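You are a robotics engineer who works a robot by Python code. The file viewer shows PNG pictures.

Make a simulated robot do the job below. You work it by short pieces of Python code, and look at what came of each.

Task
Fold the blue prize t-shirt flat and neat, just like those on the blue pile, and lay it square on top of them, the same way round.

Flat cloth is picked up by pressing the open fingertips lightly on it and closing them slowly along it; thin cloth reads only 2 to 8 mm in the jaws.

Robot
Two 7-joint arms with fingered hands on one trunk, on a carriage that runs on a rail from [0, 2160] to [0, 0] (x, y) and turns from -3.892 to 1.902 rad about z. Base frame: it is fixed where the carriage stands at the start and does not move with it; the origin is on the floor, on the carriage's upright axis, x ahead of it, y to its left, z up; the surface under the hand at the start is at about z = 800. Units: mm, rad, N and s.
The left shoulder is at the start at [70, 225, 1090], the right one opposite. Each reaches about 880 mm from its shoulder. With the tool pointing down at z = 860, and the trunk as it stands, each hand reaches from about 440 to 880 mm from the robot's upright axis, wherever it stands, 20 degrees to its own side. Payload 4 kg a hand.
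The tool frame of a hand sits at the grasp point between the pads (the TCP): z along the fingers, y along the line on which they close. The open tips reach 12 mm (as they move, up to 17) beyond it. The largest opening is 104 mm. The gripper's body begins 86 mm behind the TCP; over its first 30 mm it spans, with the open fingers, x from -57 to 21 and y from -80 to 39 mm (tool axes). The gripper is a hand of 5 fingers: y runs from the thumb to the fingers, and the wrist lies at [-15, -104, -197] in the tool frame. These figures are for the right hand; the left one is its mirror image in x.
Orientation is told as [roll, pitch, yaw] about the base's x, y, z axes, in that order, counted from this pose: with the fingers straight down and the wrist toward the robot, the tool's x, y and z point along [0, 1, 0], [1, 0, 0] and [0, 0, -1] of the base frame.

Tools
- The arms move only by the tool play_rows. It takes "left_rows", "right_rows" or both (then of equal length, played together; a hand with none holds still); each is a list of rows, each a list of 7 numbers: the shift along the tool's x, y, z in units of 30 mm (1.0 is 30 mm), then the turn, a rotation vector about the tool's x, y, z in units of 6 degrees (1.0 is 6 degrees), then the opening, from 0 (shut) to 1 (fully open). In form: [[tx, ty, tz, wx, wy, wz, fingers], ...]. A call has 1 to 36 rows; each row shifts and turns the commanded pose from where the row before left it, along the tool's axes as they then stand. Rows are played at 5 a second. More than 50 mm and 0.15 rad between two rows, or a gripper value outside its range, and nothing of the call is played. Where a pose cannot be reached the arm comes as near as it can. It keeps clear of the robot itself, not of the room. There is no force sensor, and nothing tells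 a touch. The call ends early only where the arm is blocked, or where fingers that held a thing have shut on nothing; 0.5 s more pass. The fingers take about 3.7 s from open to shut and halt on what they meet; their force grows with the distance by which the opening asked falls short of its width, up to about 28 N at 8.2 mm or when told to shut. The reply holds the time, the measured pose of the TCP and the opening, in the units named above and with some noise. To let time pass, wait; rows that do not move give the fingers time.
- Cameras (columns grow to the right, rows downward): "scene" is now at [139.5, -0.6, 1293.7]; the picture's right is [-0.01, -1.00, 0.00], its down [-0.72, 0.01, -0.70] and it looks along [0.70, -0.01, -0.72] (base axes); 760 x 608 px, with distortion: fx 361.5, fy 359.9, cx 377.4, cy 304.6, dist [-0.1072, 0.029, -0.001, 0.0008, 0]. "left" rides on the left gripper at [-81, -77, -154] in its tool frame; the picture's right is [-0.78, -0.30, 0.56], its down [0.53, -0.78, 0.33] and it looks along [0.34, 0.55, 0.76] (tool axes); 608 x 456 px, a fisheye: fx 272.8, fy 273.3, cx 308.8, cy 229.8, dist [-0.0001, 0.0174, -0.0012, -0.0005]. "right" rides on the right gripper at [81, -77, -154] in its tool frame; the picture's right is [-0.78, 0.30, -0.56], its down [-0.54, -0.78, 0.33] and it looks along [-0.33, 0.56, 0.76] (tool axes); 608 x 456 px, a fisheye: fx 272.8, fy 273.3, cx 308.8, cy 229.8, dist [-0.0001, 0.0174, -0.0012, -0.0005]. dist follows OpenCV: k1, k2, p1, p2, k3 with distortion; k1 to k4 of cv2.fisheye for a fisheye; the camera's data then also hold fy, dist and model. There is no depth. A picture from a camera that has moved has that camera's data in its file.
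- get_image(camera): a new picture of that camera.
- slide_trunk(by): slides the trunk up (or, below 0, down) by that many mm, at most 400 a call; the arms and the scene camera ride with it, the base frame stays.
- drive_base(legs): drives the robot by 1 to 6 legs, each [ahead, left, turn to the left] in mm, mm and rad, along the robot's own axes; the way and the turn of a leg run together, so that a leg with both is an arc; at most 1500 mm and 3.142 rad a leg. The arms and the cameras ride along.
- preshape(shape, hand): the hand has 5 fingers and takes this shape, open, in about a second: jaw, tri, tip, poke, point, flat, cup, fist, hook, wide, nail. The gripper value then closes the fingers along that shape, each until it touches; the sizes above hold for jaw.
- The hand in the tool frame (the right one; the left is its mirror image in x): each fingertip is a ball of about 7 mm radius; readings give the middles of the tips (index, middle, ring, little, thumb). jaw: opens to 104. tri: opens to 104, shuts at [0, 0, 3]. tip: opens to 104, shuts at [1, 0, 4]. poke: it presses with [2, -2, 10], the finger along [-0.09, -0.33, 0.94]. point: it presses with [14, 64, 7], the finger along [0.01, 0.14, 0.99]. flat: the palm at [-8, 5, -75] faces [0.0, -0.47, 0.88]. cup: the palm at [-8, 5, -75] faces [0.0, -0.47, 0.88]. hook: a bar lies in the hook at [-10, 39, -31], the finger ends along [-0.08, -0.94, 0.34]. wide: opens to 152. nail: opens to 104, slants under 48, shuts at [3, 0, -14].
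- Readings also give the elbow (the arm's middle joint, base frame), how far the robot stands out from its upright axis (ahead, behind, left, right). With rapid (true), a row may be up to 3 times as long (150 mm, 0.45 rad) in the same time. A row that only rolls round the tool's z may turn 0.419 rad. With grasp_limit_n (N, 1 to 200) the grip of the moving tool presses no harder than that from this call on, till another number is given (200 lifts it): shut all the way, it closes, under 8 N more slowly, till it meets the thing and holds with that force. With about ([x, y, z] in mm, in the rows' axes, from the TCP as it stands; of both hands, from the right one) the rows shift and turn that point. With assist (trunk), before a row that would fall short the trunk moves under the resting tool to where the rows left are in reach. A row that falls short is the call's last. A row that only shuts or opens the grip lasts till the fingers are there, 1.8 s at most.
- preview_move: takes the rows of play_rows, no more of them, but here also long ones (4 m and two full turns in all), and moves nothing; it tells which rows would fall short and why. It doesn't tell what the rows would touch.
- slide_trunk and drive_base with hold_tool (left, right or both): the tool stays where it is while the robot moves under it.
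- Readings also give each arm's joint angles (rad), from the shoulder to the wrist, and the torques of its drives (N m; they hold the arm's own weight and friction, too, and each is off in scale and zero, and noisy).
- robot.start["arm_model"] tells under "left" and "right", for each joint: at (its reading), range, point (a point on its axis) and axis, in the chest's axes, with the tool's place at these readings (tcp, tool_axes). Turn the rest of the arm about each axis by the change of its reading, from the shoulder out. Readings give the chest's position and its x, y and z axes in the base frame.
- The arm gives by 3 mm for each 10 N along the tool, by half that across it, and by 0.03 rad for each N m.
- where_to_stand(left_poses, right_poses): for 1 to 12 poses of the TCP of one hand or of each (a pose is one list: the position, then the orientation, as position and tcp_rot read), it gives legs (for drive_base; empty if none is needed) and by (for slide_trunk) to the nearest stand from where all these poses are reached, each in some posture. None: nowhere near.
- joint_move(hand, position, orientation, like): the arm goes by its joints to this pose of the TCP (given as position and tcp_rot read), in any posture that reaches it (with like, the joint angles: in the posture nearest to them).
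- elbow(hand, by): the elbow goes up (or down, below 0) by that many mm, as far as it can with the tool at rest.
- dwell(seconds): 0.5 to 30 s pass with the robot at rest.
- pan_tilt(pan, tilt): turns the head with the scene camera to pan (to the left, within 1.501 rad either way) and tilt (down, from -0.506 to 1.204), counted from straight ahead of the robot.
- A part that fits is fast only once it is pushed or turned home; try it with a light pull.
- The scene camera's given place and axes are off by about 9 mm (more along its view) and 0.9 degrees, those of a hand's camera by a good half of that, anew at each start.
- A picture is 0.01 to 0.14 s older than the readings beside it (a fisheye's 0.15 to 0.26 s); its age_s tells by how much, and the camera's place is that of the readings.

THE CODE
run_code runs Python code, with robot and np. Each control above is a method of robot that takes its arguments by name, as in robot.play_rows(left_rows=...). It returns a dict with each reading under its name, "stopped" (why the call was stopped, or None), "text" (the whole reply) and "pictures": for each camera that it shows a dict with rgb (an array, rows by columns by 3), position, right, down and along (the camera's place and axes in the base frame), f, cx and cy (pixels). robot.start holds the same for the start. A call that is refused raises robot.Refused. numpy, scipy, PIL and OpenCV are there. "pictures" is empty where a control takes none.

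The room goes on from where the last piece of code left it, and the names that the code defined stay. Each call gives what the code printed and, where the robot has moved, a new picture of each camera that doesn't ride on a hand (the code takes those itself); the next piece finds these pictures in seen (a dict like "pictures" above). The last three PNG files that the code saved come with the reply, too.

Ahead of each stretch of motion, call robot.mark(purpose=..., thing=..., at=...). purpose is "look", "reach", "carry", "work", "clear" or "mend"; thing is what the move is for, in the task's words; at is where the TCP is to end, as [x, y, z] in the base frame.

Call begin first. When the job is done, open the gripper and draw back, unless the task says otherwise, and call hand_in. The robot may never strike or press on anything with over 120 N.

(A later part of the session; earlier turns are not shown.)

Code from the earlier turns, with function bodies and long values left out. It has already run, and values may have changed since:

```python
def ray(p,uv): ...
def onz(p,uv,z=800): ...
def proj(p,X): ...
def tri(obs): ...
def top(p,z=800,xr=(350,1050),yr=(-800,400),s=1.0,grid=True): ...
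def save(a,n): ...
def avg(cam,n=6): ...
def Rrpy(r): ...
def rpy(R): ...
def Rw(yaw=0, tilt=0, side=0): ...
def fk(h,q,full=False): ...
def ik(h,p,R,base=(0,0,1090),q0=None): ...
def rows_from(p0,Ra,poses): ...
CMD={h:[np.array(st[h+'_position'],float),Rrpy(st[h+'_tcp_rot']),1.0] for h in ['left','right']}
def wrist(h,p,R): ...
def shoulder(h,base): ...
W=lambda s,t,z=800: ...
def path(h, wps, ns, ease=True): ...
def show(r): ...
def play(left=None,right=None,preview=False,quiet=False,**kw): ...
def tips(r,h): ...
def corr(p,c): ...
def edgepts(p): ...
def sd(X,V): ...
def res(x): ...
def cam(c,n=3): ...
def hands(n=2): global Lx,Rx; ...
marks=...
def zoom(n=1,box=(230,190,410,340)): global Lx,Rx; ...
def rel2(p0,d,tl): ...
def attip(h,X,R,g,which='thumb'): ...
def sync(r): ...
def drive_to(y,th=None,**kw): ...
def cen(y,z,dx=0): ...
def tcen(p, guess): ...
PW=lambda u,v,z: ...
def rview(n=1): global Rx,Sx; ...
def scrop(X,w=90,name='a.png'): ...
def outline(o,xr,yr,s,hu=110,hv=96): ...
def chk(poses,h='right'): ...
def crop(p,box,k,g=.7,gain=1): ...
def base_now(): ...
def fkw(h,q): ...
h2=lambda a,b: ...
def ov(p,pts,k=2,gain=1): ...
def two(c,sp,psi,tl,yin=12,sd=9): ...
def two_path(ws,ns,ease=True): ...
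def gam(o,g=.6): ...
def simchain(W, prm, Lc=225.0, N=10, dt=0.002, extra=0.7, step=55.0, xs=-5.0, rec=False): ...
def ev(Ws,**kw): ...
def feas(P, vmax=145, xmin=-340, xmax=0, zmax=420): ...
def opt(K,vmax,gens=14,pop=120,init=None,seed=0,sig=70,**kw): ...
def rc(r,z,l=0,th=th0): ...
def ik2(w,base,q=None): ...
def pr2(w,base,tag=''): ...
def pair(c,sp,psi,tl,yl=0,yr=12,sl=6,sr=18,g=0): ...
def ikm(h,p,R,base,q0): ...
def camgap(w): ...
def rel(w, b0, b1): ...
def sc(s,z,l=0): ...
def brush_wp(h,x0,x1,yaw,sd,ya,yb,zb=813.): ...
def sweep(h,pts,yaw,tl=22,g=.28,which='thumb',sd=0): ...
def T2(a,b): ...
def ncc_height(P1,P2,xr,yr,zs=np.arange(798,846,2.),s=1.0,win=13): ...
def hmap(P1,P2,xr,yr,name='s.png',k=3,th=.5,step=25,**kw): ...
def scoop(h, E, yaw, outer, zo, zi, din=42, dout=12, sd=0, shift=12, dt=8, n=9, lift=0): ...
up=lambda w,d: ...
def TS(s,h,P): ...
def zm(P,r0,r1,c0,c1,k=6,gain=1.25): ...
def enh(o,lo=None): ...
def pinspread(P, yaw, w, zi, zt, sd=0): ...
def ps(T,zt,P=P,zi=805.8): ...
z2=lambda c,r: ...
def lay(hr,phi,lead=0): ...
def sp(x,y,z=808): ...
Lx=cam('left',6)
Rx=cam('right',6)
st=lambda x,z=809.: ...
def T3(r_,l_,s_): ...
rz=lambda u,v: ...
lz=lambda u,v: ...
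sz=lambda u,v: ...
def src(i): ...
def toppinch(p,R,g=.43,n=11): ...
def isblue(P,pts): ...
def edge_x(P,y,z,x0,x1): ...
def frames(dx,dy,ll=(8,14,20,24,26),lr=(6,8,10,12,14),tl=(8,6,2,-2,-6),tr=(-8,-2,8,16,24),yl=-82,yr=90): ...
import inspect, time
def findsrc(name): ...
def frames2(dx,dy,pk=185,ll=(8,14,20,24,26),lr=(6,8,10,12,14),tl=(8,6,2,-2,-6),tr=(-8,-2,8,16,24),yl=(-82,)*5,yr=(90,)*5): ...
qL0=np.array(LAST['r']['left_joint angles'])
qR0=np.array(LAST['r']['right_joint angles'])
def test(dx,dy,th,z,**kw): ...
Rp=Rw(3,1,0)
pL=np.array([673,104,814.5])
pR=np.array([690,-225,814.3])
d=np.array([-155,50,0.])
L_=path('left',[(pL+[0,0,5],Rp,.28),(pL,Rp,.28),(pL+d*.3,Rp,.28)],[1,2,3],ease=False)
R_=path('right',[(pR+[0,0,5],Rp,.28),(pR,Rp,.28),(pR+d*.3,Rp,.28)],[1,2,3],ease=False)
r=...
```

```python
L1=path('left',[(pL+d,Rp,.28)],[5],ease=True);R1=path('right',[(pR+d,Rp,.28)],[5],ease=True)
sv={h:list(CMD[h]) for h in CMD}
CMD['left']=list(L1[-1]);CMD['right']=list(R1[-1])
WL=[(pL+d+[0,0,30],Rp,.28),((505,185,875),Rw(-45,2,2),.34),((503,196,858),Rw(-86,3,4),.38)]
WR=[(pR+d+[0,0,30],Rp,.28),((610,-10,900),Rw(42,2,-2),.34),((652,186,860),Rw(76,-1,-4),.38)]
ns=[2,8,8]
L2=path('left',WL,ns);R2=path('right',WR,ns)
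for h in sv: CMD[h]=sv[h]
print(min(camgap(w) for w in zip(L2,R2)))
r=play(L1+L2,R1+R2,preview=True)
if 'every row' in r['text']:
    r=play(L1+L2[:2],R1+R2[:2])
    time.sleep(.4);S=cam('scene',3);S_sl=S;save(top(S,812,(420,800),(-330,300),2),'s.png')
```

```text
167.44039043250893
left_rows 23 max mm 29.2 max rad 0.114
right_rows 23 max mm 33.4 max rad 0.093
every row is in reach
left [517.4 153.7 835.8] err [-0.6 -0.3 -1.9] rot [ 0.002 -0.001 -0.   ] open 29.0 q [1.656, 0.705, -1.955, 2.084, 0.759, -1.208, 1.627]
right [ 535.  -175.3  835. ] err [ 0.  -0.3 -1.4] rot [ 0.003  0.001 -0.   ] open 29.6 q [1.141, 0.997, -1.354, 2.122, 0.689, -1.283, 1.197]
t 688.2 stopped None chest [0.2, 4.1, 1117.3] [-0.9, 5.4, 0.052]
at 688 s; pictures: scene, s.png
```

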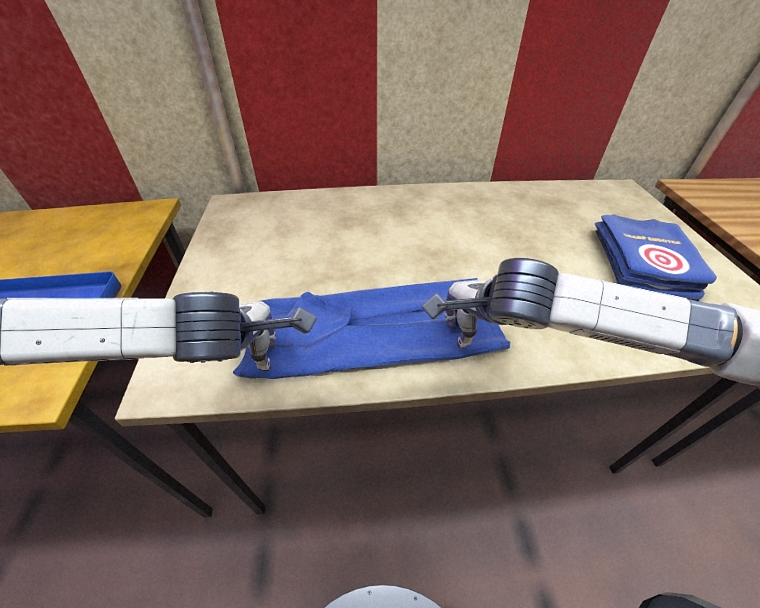

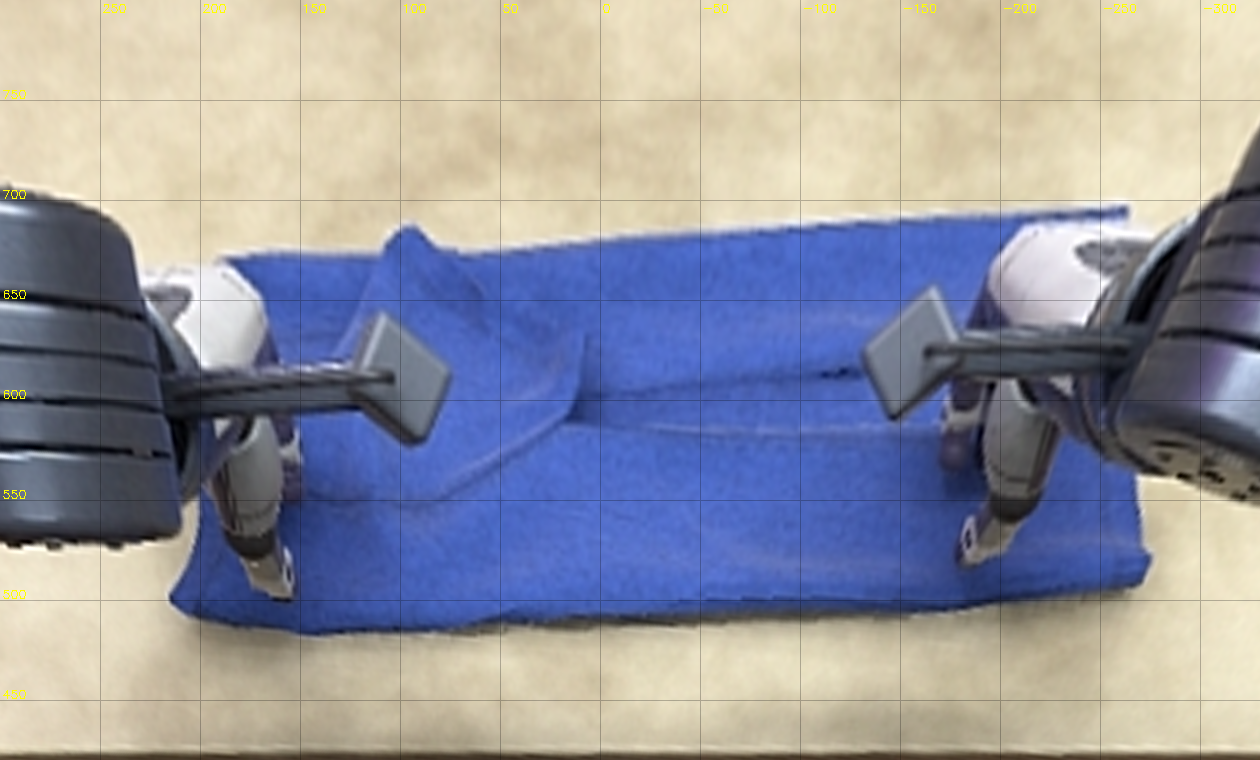

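```python
robot.mark(purpose='reach',thing='blue prize t-shirt (collar corners)',at=[505,196,815])
r=play(L2[2:],R2[2:])
time.sleep(.6);hands(5);S=cam('scene',5);S_h=S
xr=(450,720);yr=(60,290)
tp=np.vstack([tips(r,'left'),tips(r,'right')])
save(np.hstack([marks(np.clip(top(P,z=810,xr=xr,yr=yr,s=2.6)*g_,0,255).astype(np.uint8),tp,xr,yr,2.6) for P,g_ in [(Lx,1.2),(Rx,1.5),(S,1.2)]]),'s.png')
print(tp.round(1))
```

```text
left [503.  195.1 856.2] err [-0.  -0.9 -1.8] rot [-0.006  0.001 -0.   ] open 38.3 q [1.639, 0.948, -1.873, 1.761, 2.142, -0.819, -1.061]
right [651.4 185.4 860.3] err [-0.6 -0.6  0.3] rot [0.004 0.001 0.002] open 38.0 q [1.405, -0.089, -1.417, 0.757, 1.583, -0.976, -0.541]
t 692.0 stopped None chest [-0.1, 3.8, 1118.3] [-0.9, 5.4, 0.052]
[[498.6 168.8 853.2]
 [515.9 169.1 854. ]
 [532.9 170.4 859.7]
 [547.4 169.1 872.7]
 [500.7 221.9 851.6]
 [651.6 211.7 855.4]
 [668.4 208.  856.4]
 [685.  205.  861.3]
 [697.5 203.9 875.3]
 [645.6 158.8 858.2]]
at 692 s; pictures: scene, a.png, b.png, s.png
```

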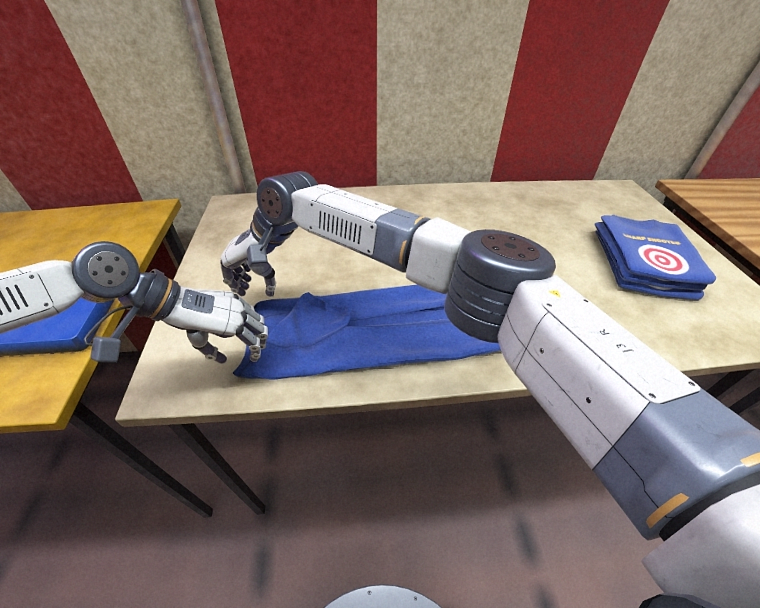

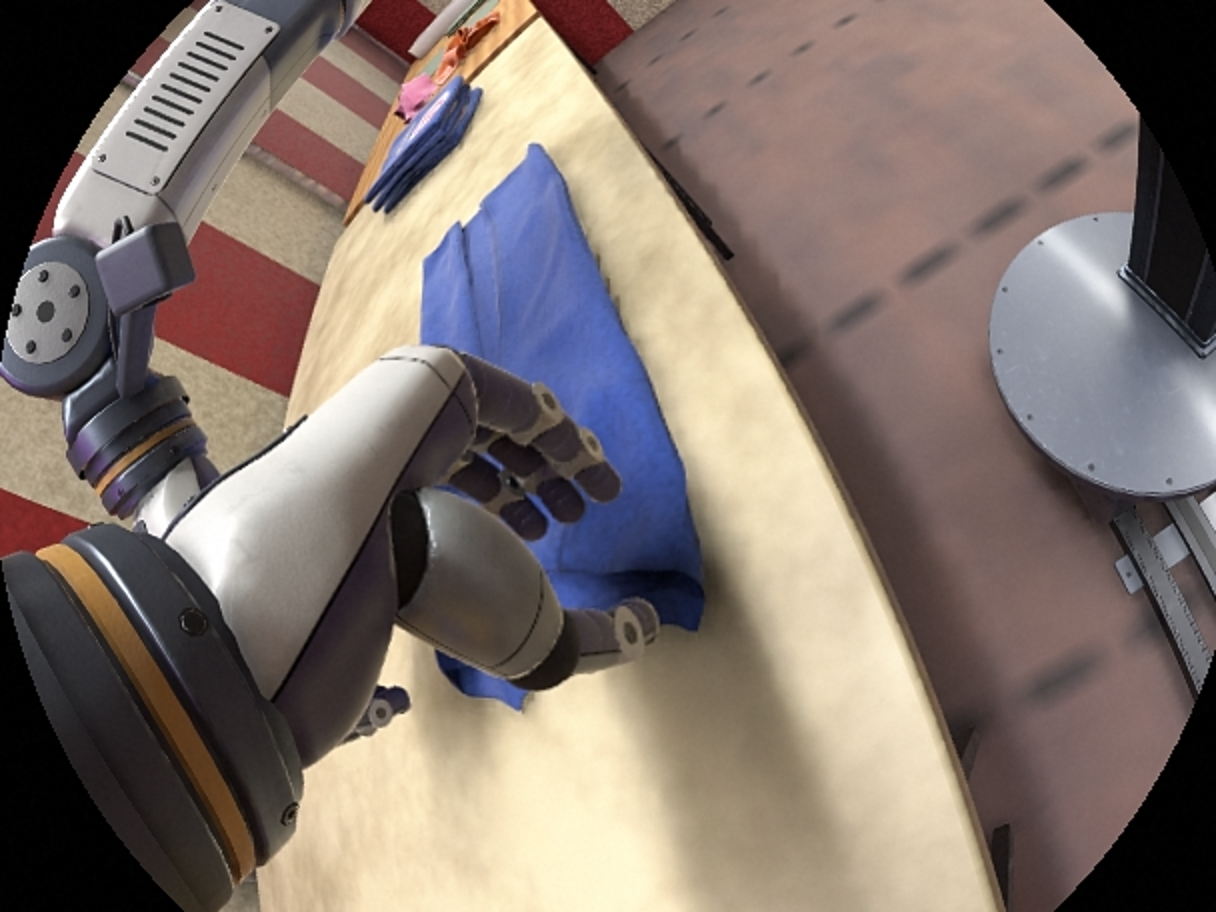

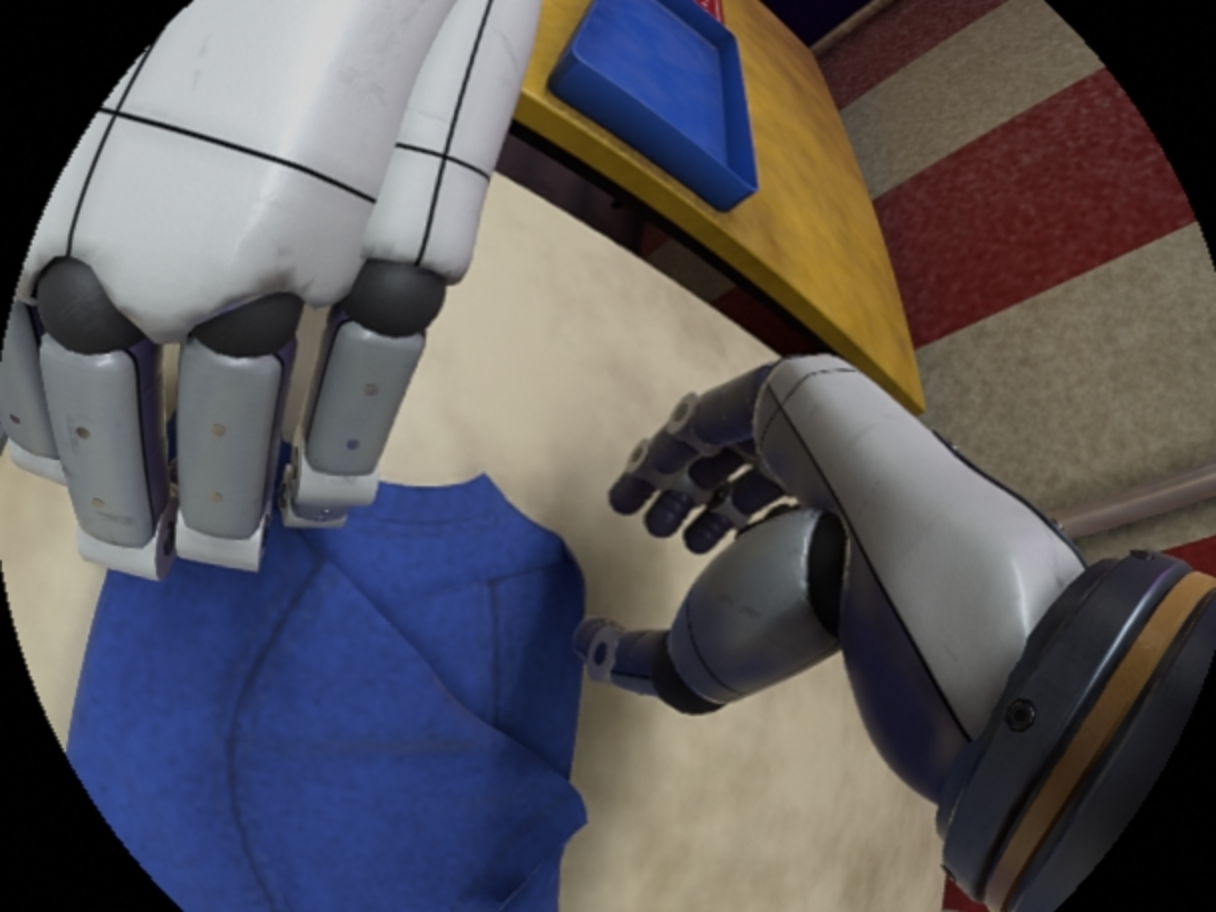

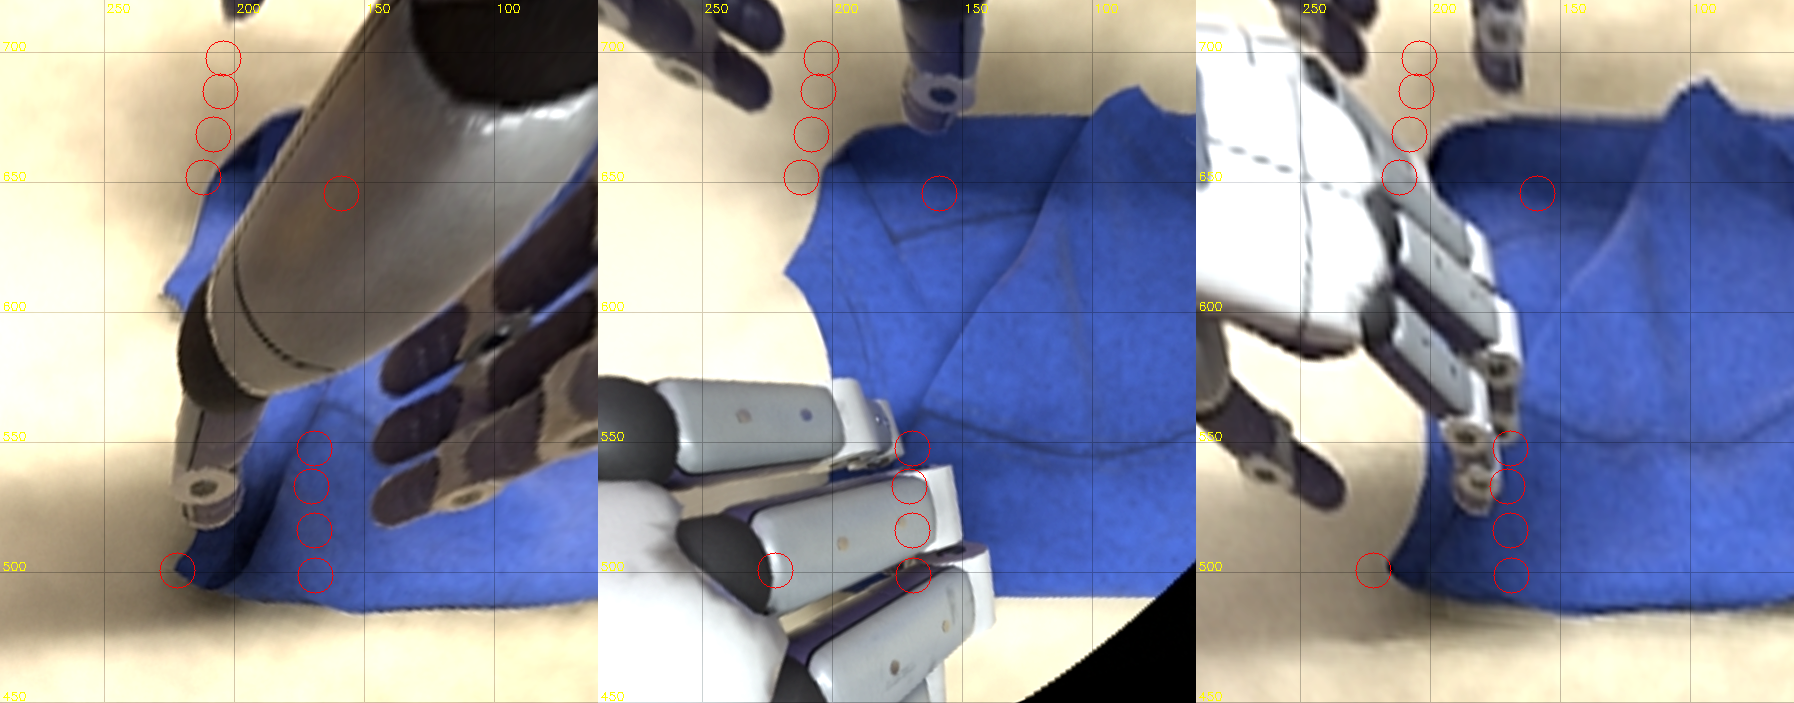

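```python
save(zm(Lx,255,345,255,375,9,1.6),'a.png');save(zm(Rx,215,345,190,320,8,1.9),'b.png')
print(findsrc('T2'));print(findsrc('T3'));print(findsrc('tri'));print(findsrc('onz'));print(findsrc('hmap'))
save(zm(Lx,310,370,200,280,12,1.8),'s.png')
```

```text
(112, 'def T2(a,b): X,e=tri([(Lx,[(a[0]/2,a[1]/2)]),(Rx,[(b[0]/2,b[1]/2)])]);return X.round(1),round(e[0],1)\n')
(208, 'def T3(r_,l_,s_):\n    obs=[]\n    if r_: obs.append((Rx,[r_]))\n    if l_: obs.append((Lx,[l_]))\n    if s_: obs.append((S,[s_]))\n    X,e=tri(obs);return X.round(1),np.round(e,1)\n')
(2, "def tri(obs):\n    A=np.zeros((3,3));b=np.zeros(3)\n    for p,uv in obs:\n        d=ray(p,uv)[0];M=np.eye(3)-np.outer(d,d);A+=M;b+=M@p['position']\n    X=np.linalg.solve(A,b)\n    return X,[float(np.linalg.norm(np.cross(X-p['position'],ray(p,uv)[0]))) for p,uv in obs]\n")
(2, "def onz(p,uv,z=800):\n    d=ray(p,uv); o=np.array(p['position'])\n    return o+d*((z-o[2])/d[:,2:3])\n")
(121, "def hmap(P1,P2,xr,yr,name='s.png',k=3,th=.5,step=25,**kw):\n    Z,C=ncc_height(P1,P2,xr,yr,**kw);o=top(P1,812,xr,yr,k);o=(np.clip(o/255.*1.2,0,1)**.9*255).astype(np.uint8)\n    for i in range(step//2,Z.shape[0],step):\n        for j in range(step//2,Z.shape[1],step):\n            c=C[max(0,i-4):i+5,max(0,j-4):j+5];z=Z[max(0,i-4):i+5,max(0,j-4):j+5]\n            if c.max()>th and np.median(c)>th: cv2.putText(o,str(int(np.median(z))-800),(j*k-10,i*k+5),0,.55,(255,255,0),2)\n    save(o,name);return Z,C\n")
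at 692 s; pictures: a.png, b.png, s.png
```

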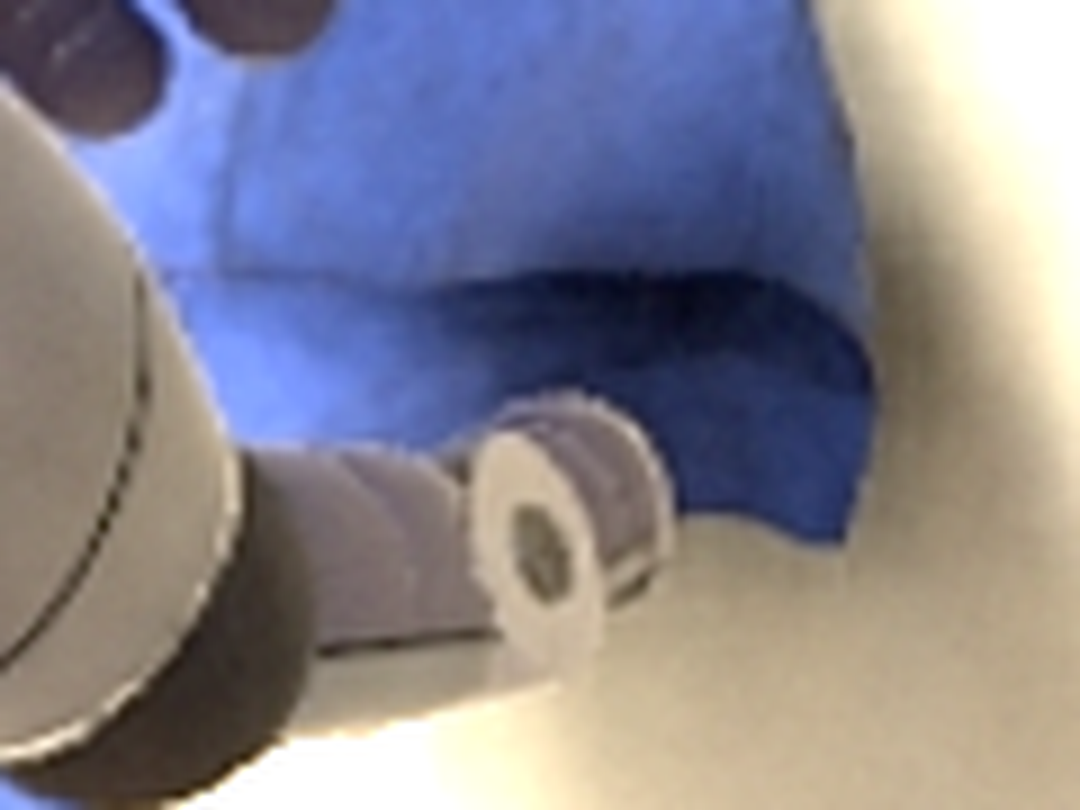

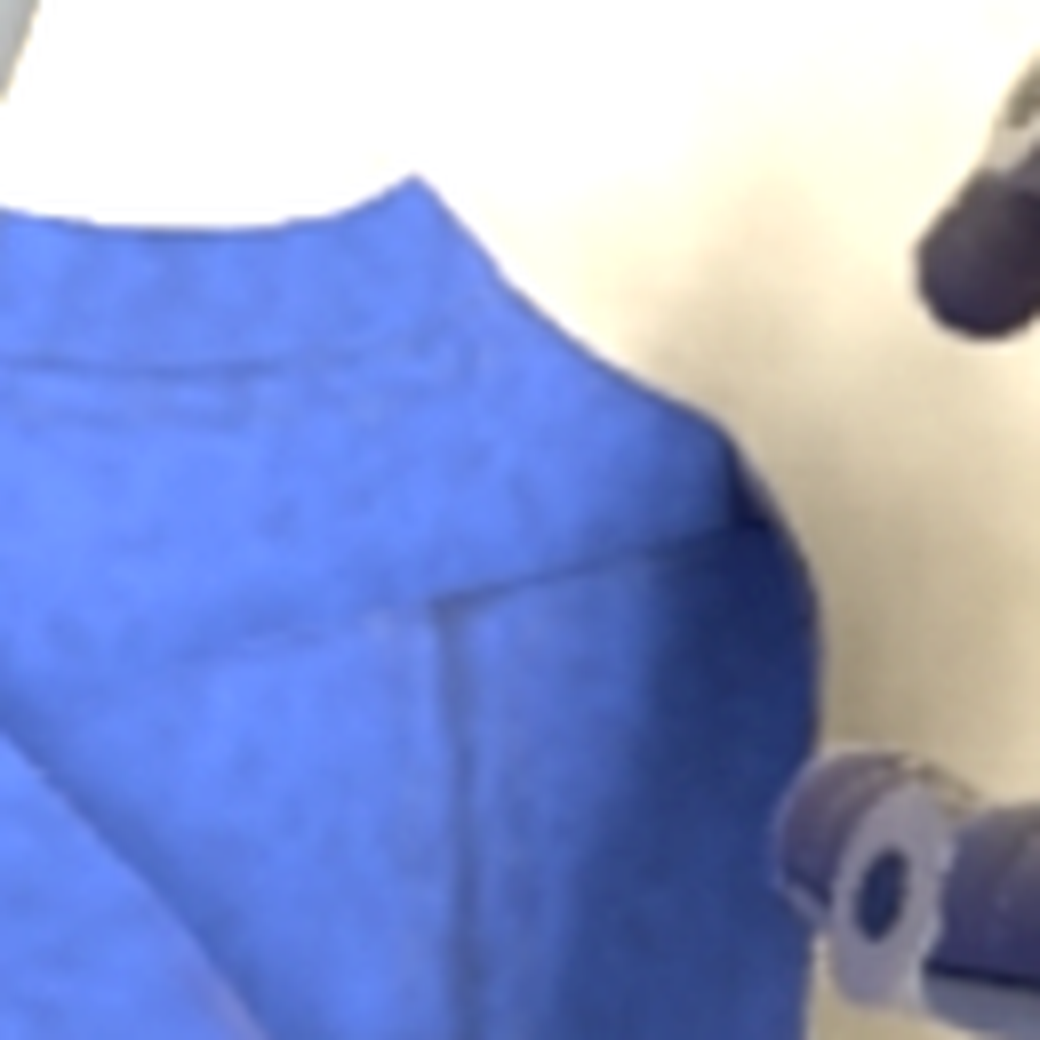

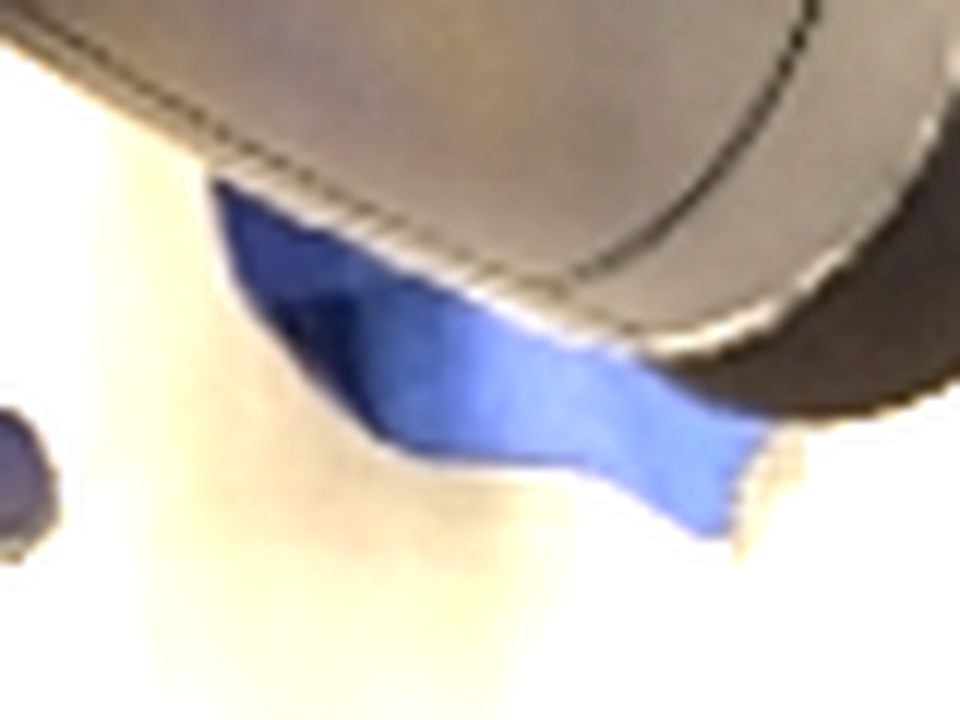

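```python
print(T3((241.9,237.3),(259.3,354.6),None))
print(onz(Lx,[(348.6,315.3)],804),onz(Rx,[(190+722/8,215+425/8)],808))
sL,cL=scoop('left',(506,206),-86,'thumb',807,808.3,din=39,dout=21,sd=2,shift=7,dt=5,n=10)
sR,cR=scoop('right',(654,202),76,'finger',806.3,808.3,din=42,dout=13,sd=-2,shift=7,dt=5,n=10)
print(sL[0],sL[2],sR[0],sR[2],cL[-1][0],cR[-1][0])
L_=path('left',[up(sL,12),sL],[3,2],ease=False);R_=path('right',[up(sR,12),sR],[3,2],ease=False)
r=play(L_+cL,R_+cR,preview=True)
if 'every row' in r['text']:
    robot.mark(purpose='reach',thing='blue prize t-shirt (collar corners)',at=[float(v) for v in sL[0]])
    r=play(L_,R_)
    print(tips(r,'left').round(1),tips(r,'right').round(1))
    time.sleep(.6);hands(3);S=cam('scene',3);save(zm(S,250,400,180,330,7,1.3),'s.png')
```

```text
(array([620.2, 223.5, 798.5]), array([0.8, 0.8]))
[[503.74166887 221.70225362 804.        ]] [[656.82060226 204.13133326 808.        ]]
[506.51358369 197.15449677 811.1692287 ] 0.4326923076923077 [647.9515056  188.64546999 810.72983877] 0.38461538461538464 [506.98112437 190.46835344 810.91964725] [646.34944684 182.21996328 810.98318091]
left_rows 16 max mm 18.6 max rad 0.012
right_rows 16 max mm 18.4 max rad 0.012
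every row is in reach
left [506.5 196.2 812.8] err [-0.  -1.   1.6] rot [-0.009 -0.006  0.002] open 44.7 q [1.553, 0.902, -1.89, 1.686, 2.152, -0.784, -1.124]
right [647.5 188.9 813.6] err [-0.5  0.3  2.9] rot [-0.001 -0.003  0.004] open 39.1 q [1.325, -0.136, -1.4, 0.653, 1.581, -0.944, -0.625]
t 693.6 stopped None chest [-0.7, 4.1, 1119.6] [-0.9, 5.4, 0.052]
[[502.6 166.3 810.6]
 [519.6 167.8 810.4]
 [536.6 169.2 816.3]
 [550.6 168.1 828. ]
 [504.7 226.1 808.1]] [[647.5 215.2 808.8]
 [664.9 211.9 809.5]
 [681.3 210.  813.1]
 [694.  207.4 827.2]
 [641.8 163.1 811.8]]
at 694 s; pictures: scene, a.png, b.png, s.png
```

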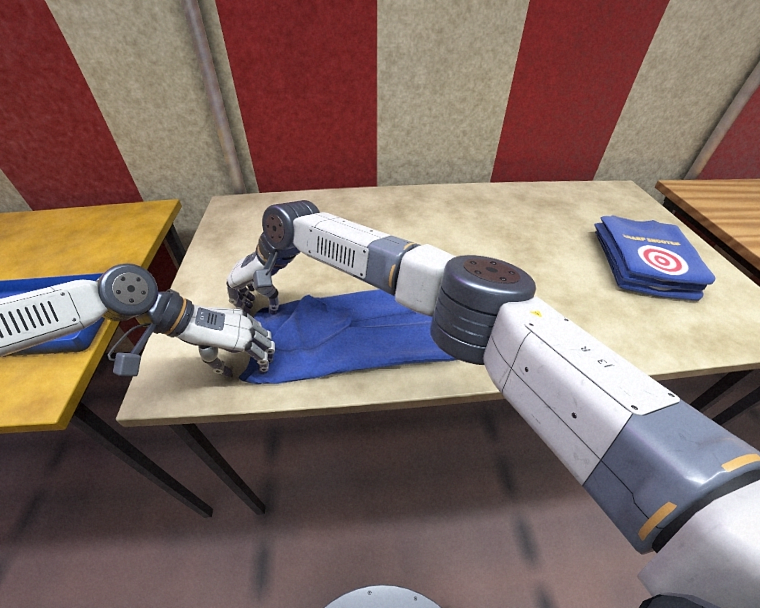

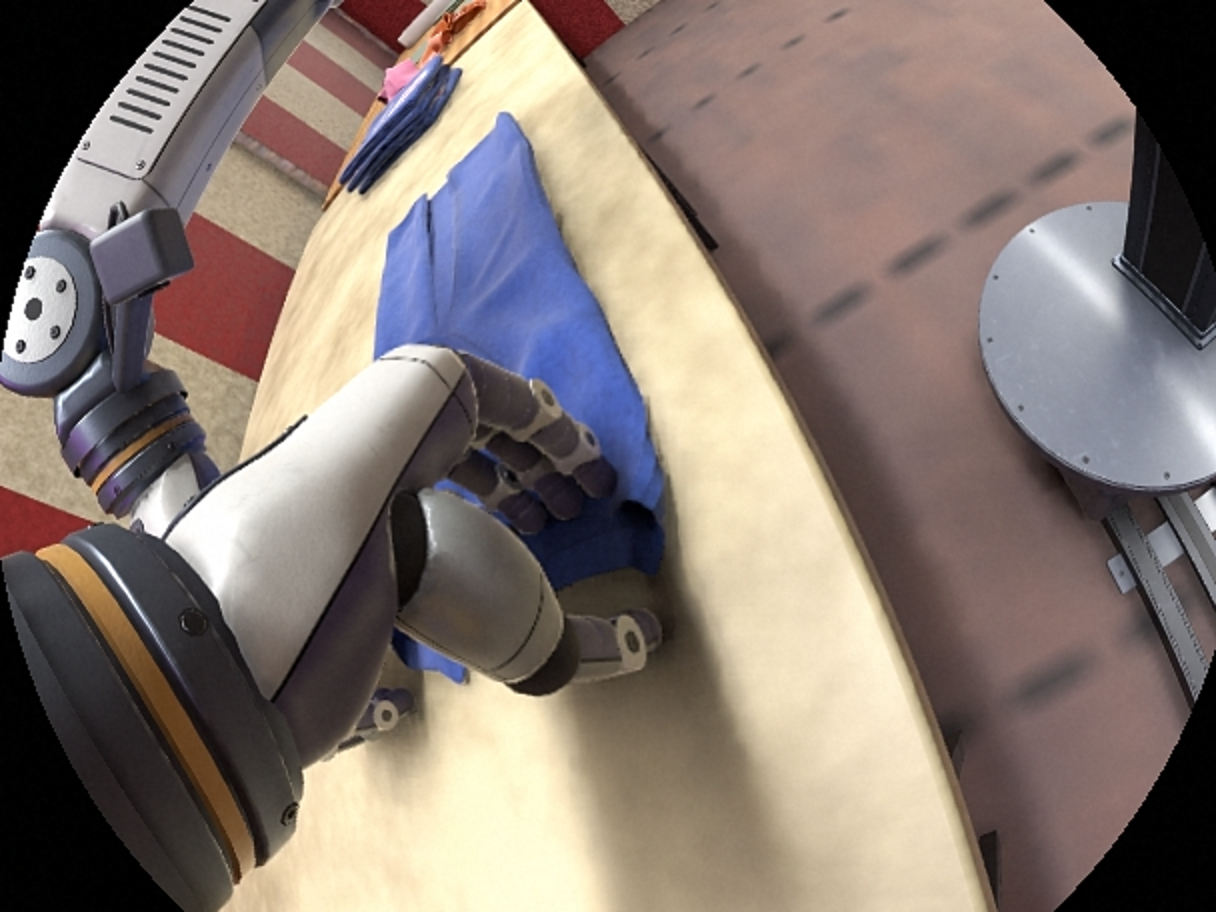

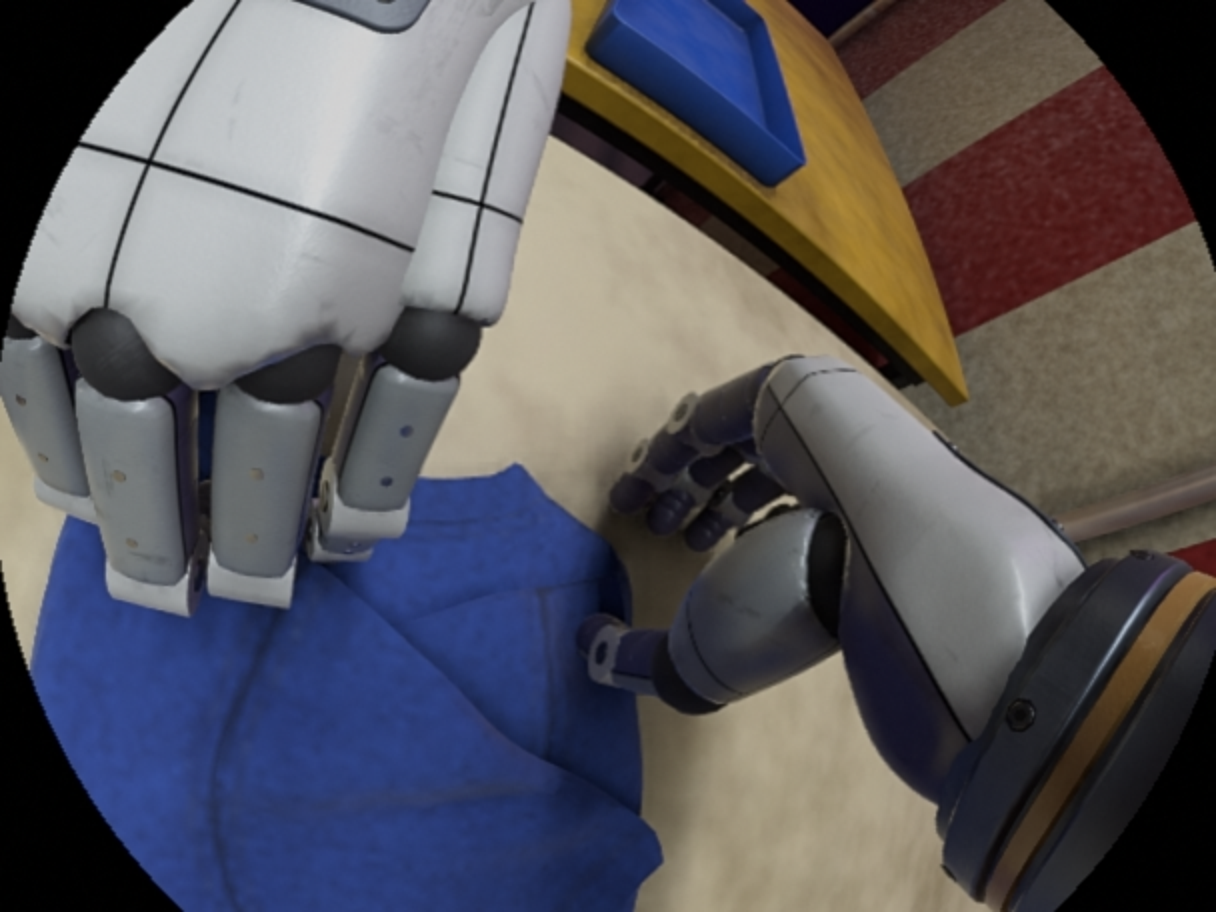

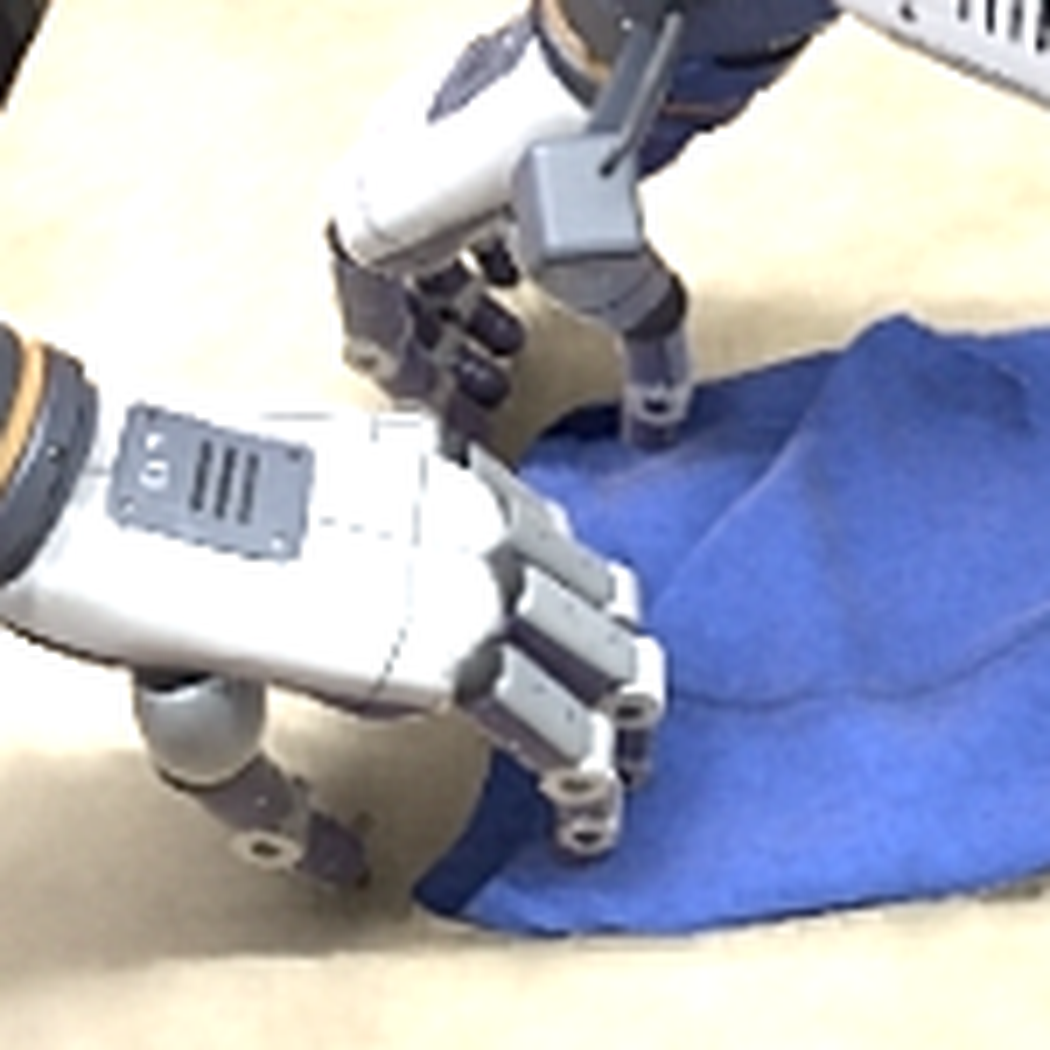

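```python
robot.mark(purpose='work',thing='blue prize t-shirt (pinch the collar corners)',at=[float(v) for v in cL[-1][0]])
r=play(cL,cR,grasp_limit_n=18)
print(r['left_fingertips'],r['right_fingertips'])
time.sleep(.6);hands(4);S=cam('scene',3)
save(zm(Lx,200,340,240,380,7,1.7),'a.png');save(zm(Rx,210,350,230,370,7,2.0),'b.png');save(zm(S,250,400,180,330,7,1.3),'s.png')
```

```text
left [506.9 189.6 812.6] err [-0.1 -0.9  1.7] rot [-0.006 -0.006  0.004] open 2.0 q [1.487, 0.923, -1.829, 1.67, 2.229, -0.771, -1.213]
right [646.1 182.  813. ] err [-0.2 -0.2  2. ] rot [0.005 0.001 0.003] open 4.6 q [1.349, -0.185, -1.415, 0.572, 1.573, -1.016, -0.628]
t 696.4 stopped None chest [-1.0, 3.9, 1119.5] [-0.9, 5.4, 0.052]
[[-6.4, 8.7, 3.2], [10.9, 9.1, 4.1], [27.4, 4.6, 0.0], [42.8, 6.1, -11.6], [0.3, -3.9, 1.4]] [[5.1, 7.8, 3.9], [-10.9, 8.3, 3.2], [-28.0, 5.9, 1.1], [-43.2, 7.3, -11.7], [1.0, 2.3, -1.8]]
at 696 s; pictures: scene, a.png, b.png, s.png
```

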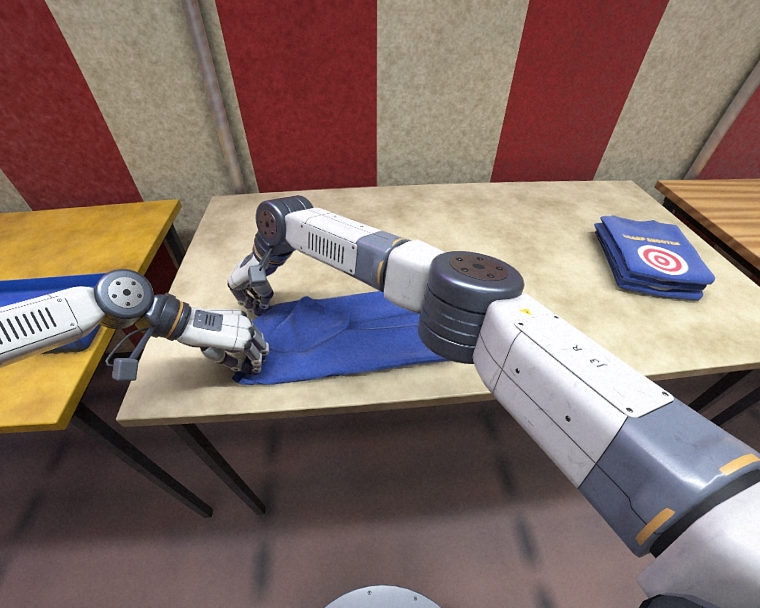

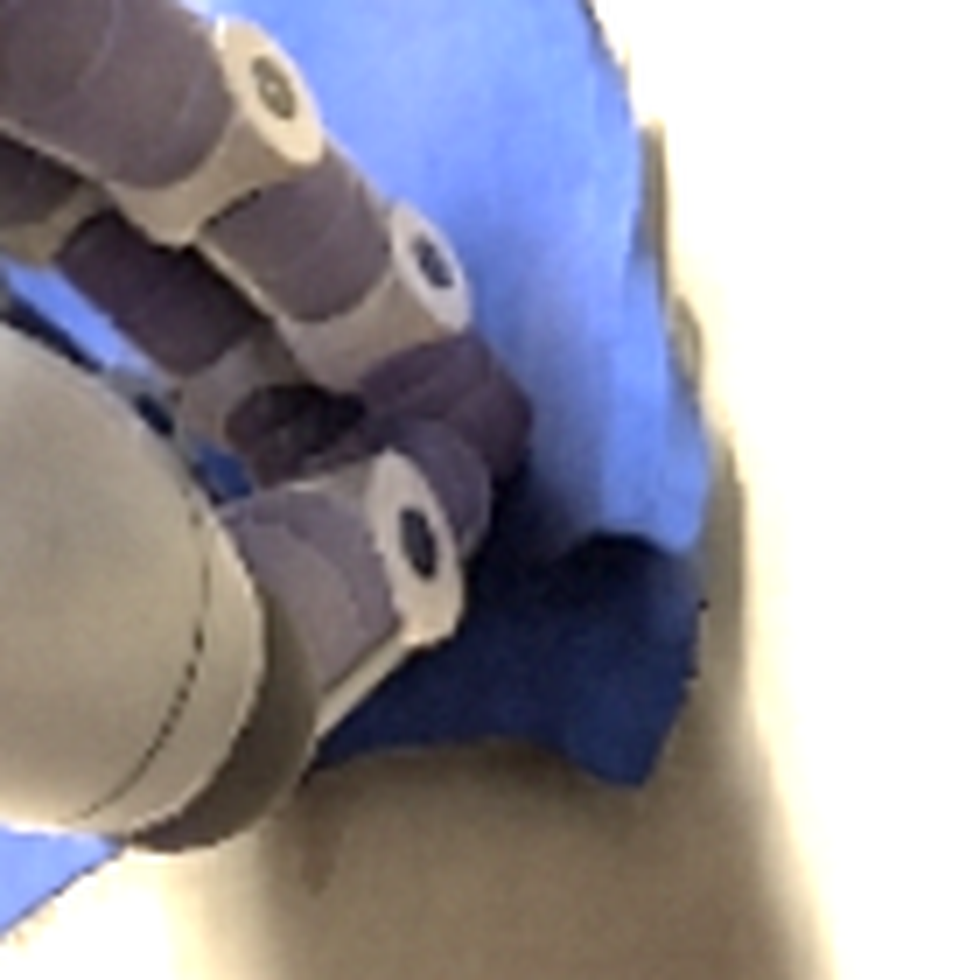

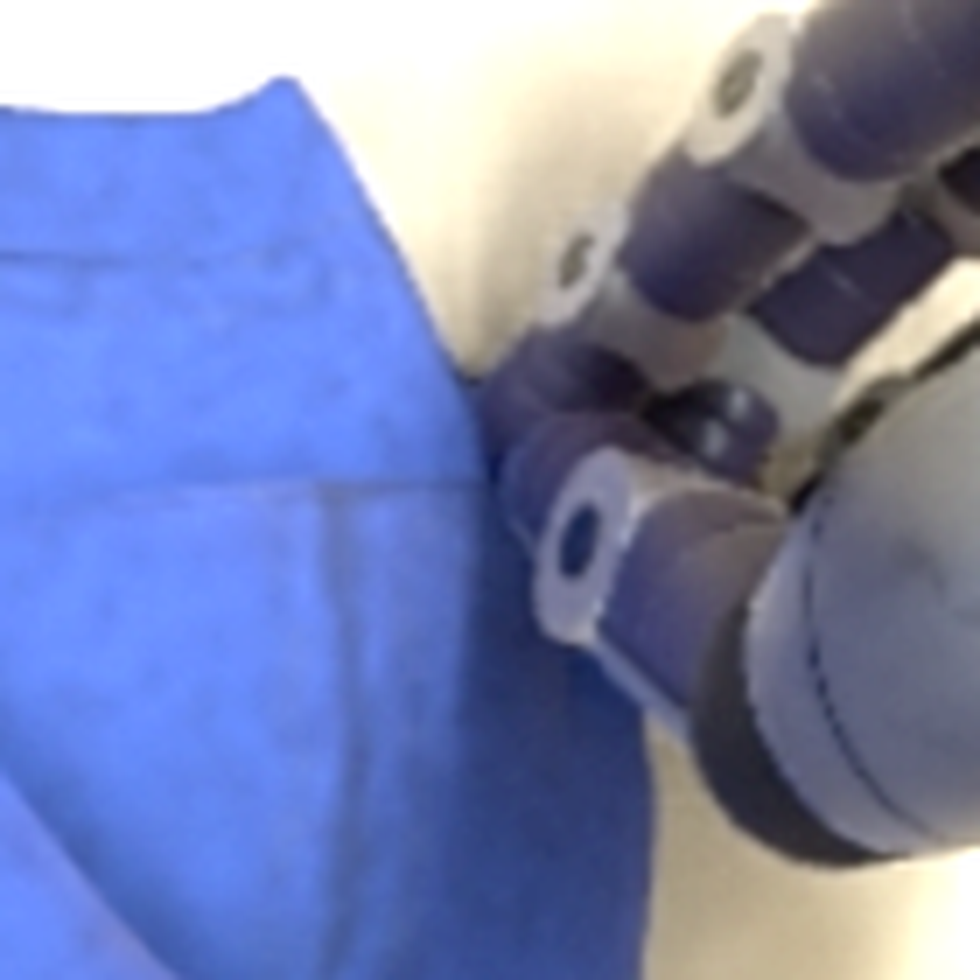

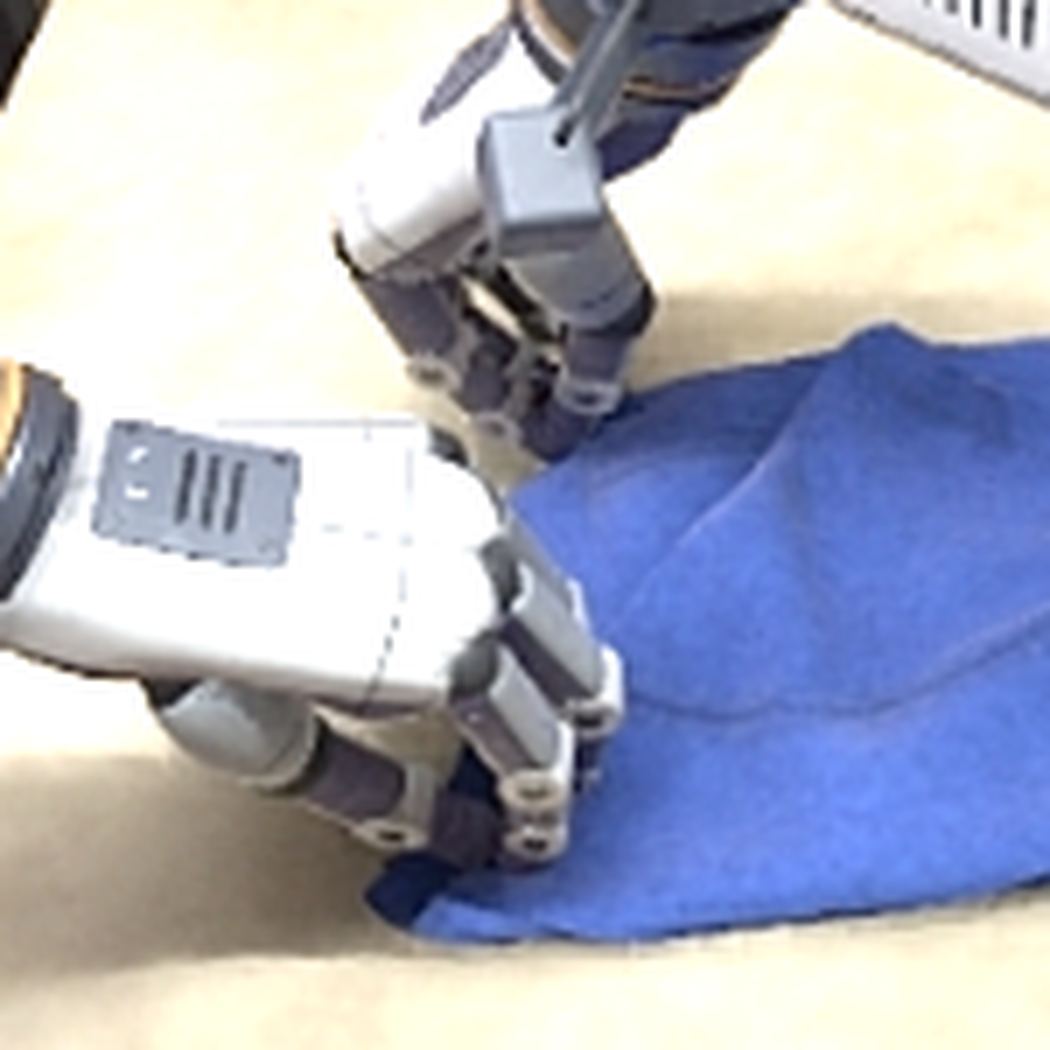

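```python
robot.mark(purpose='work',thing='blue prize t-shirt (lift the collar corners)',at=[float(v) for v in up(cL[-1],22)[0]])
r=play(path('left',[up(cL[-1],22)],[3]),path('right',[up(cR[-1],22)],[3]))
print(r['left_fingertips'],r['right_fingertips'])
time.sleep(.6);hands(4);S=cam('scene',3)
save(zm(Lx,200,340,240,380,7,1.7),'a.png');save(zm(Rx,210,350,230,370,7,2.0),'b.png');save(zm(S,250,400,180,330,7,1.3),'s.png')
```

```text
left [528.8 211.9 831.8] err [-0.2 -0.6 -1.1] rot [-0.002 -0.002  0.002] open 0.0 q [1.501, 0.922, -1.782, 1.58, 2.269, -0.878, -1.258]
right [659.4 195.6 824.6] err [-8.9 -8.6 -8.4] rot [0.005 0.001 0.005] open 2.3 q [1.396, -0.365, -1.351, 0.218, 1.627, -1.051, -0.824]
t 697.6 stopped stopped in row 3 (left hand): the held thing left the tool; the commanded pose is now the measured one chest [-0.2, 4.2, 1119.4] [-0.9, 5.4, 0.052]
[[-8.8, 5.7, 5.6], [10.7, 3.4, 5.2], [27.9, 1.0, -0.3], [43.0, 2.0, -11.5], [-0.5, 1.1, 3.2]] [[6.8, 8.3, 3.9], [-12.3, 5.1, 3.9], [-27.9, 2.0, 0.4], [-42.5, 4.1, -11.8], [-0.2, 1.9, -1.0]]
at 700 s; pictures: scene, a.png, b.png, s.png
```

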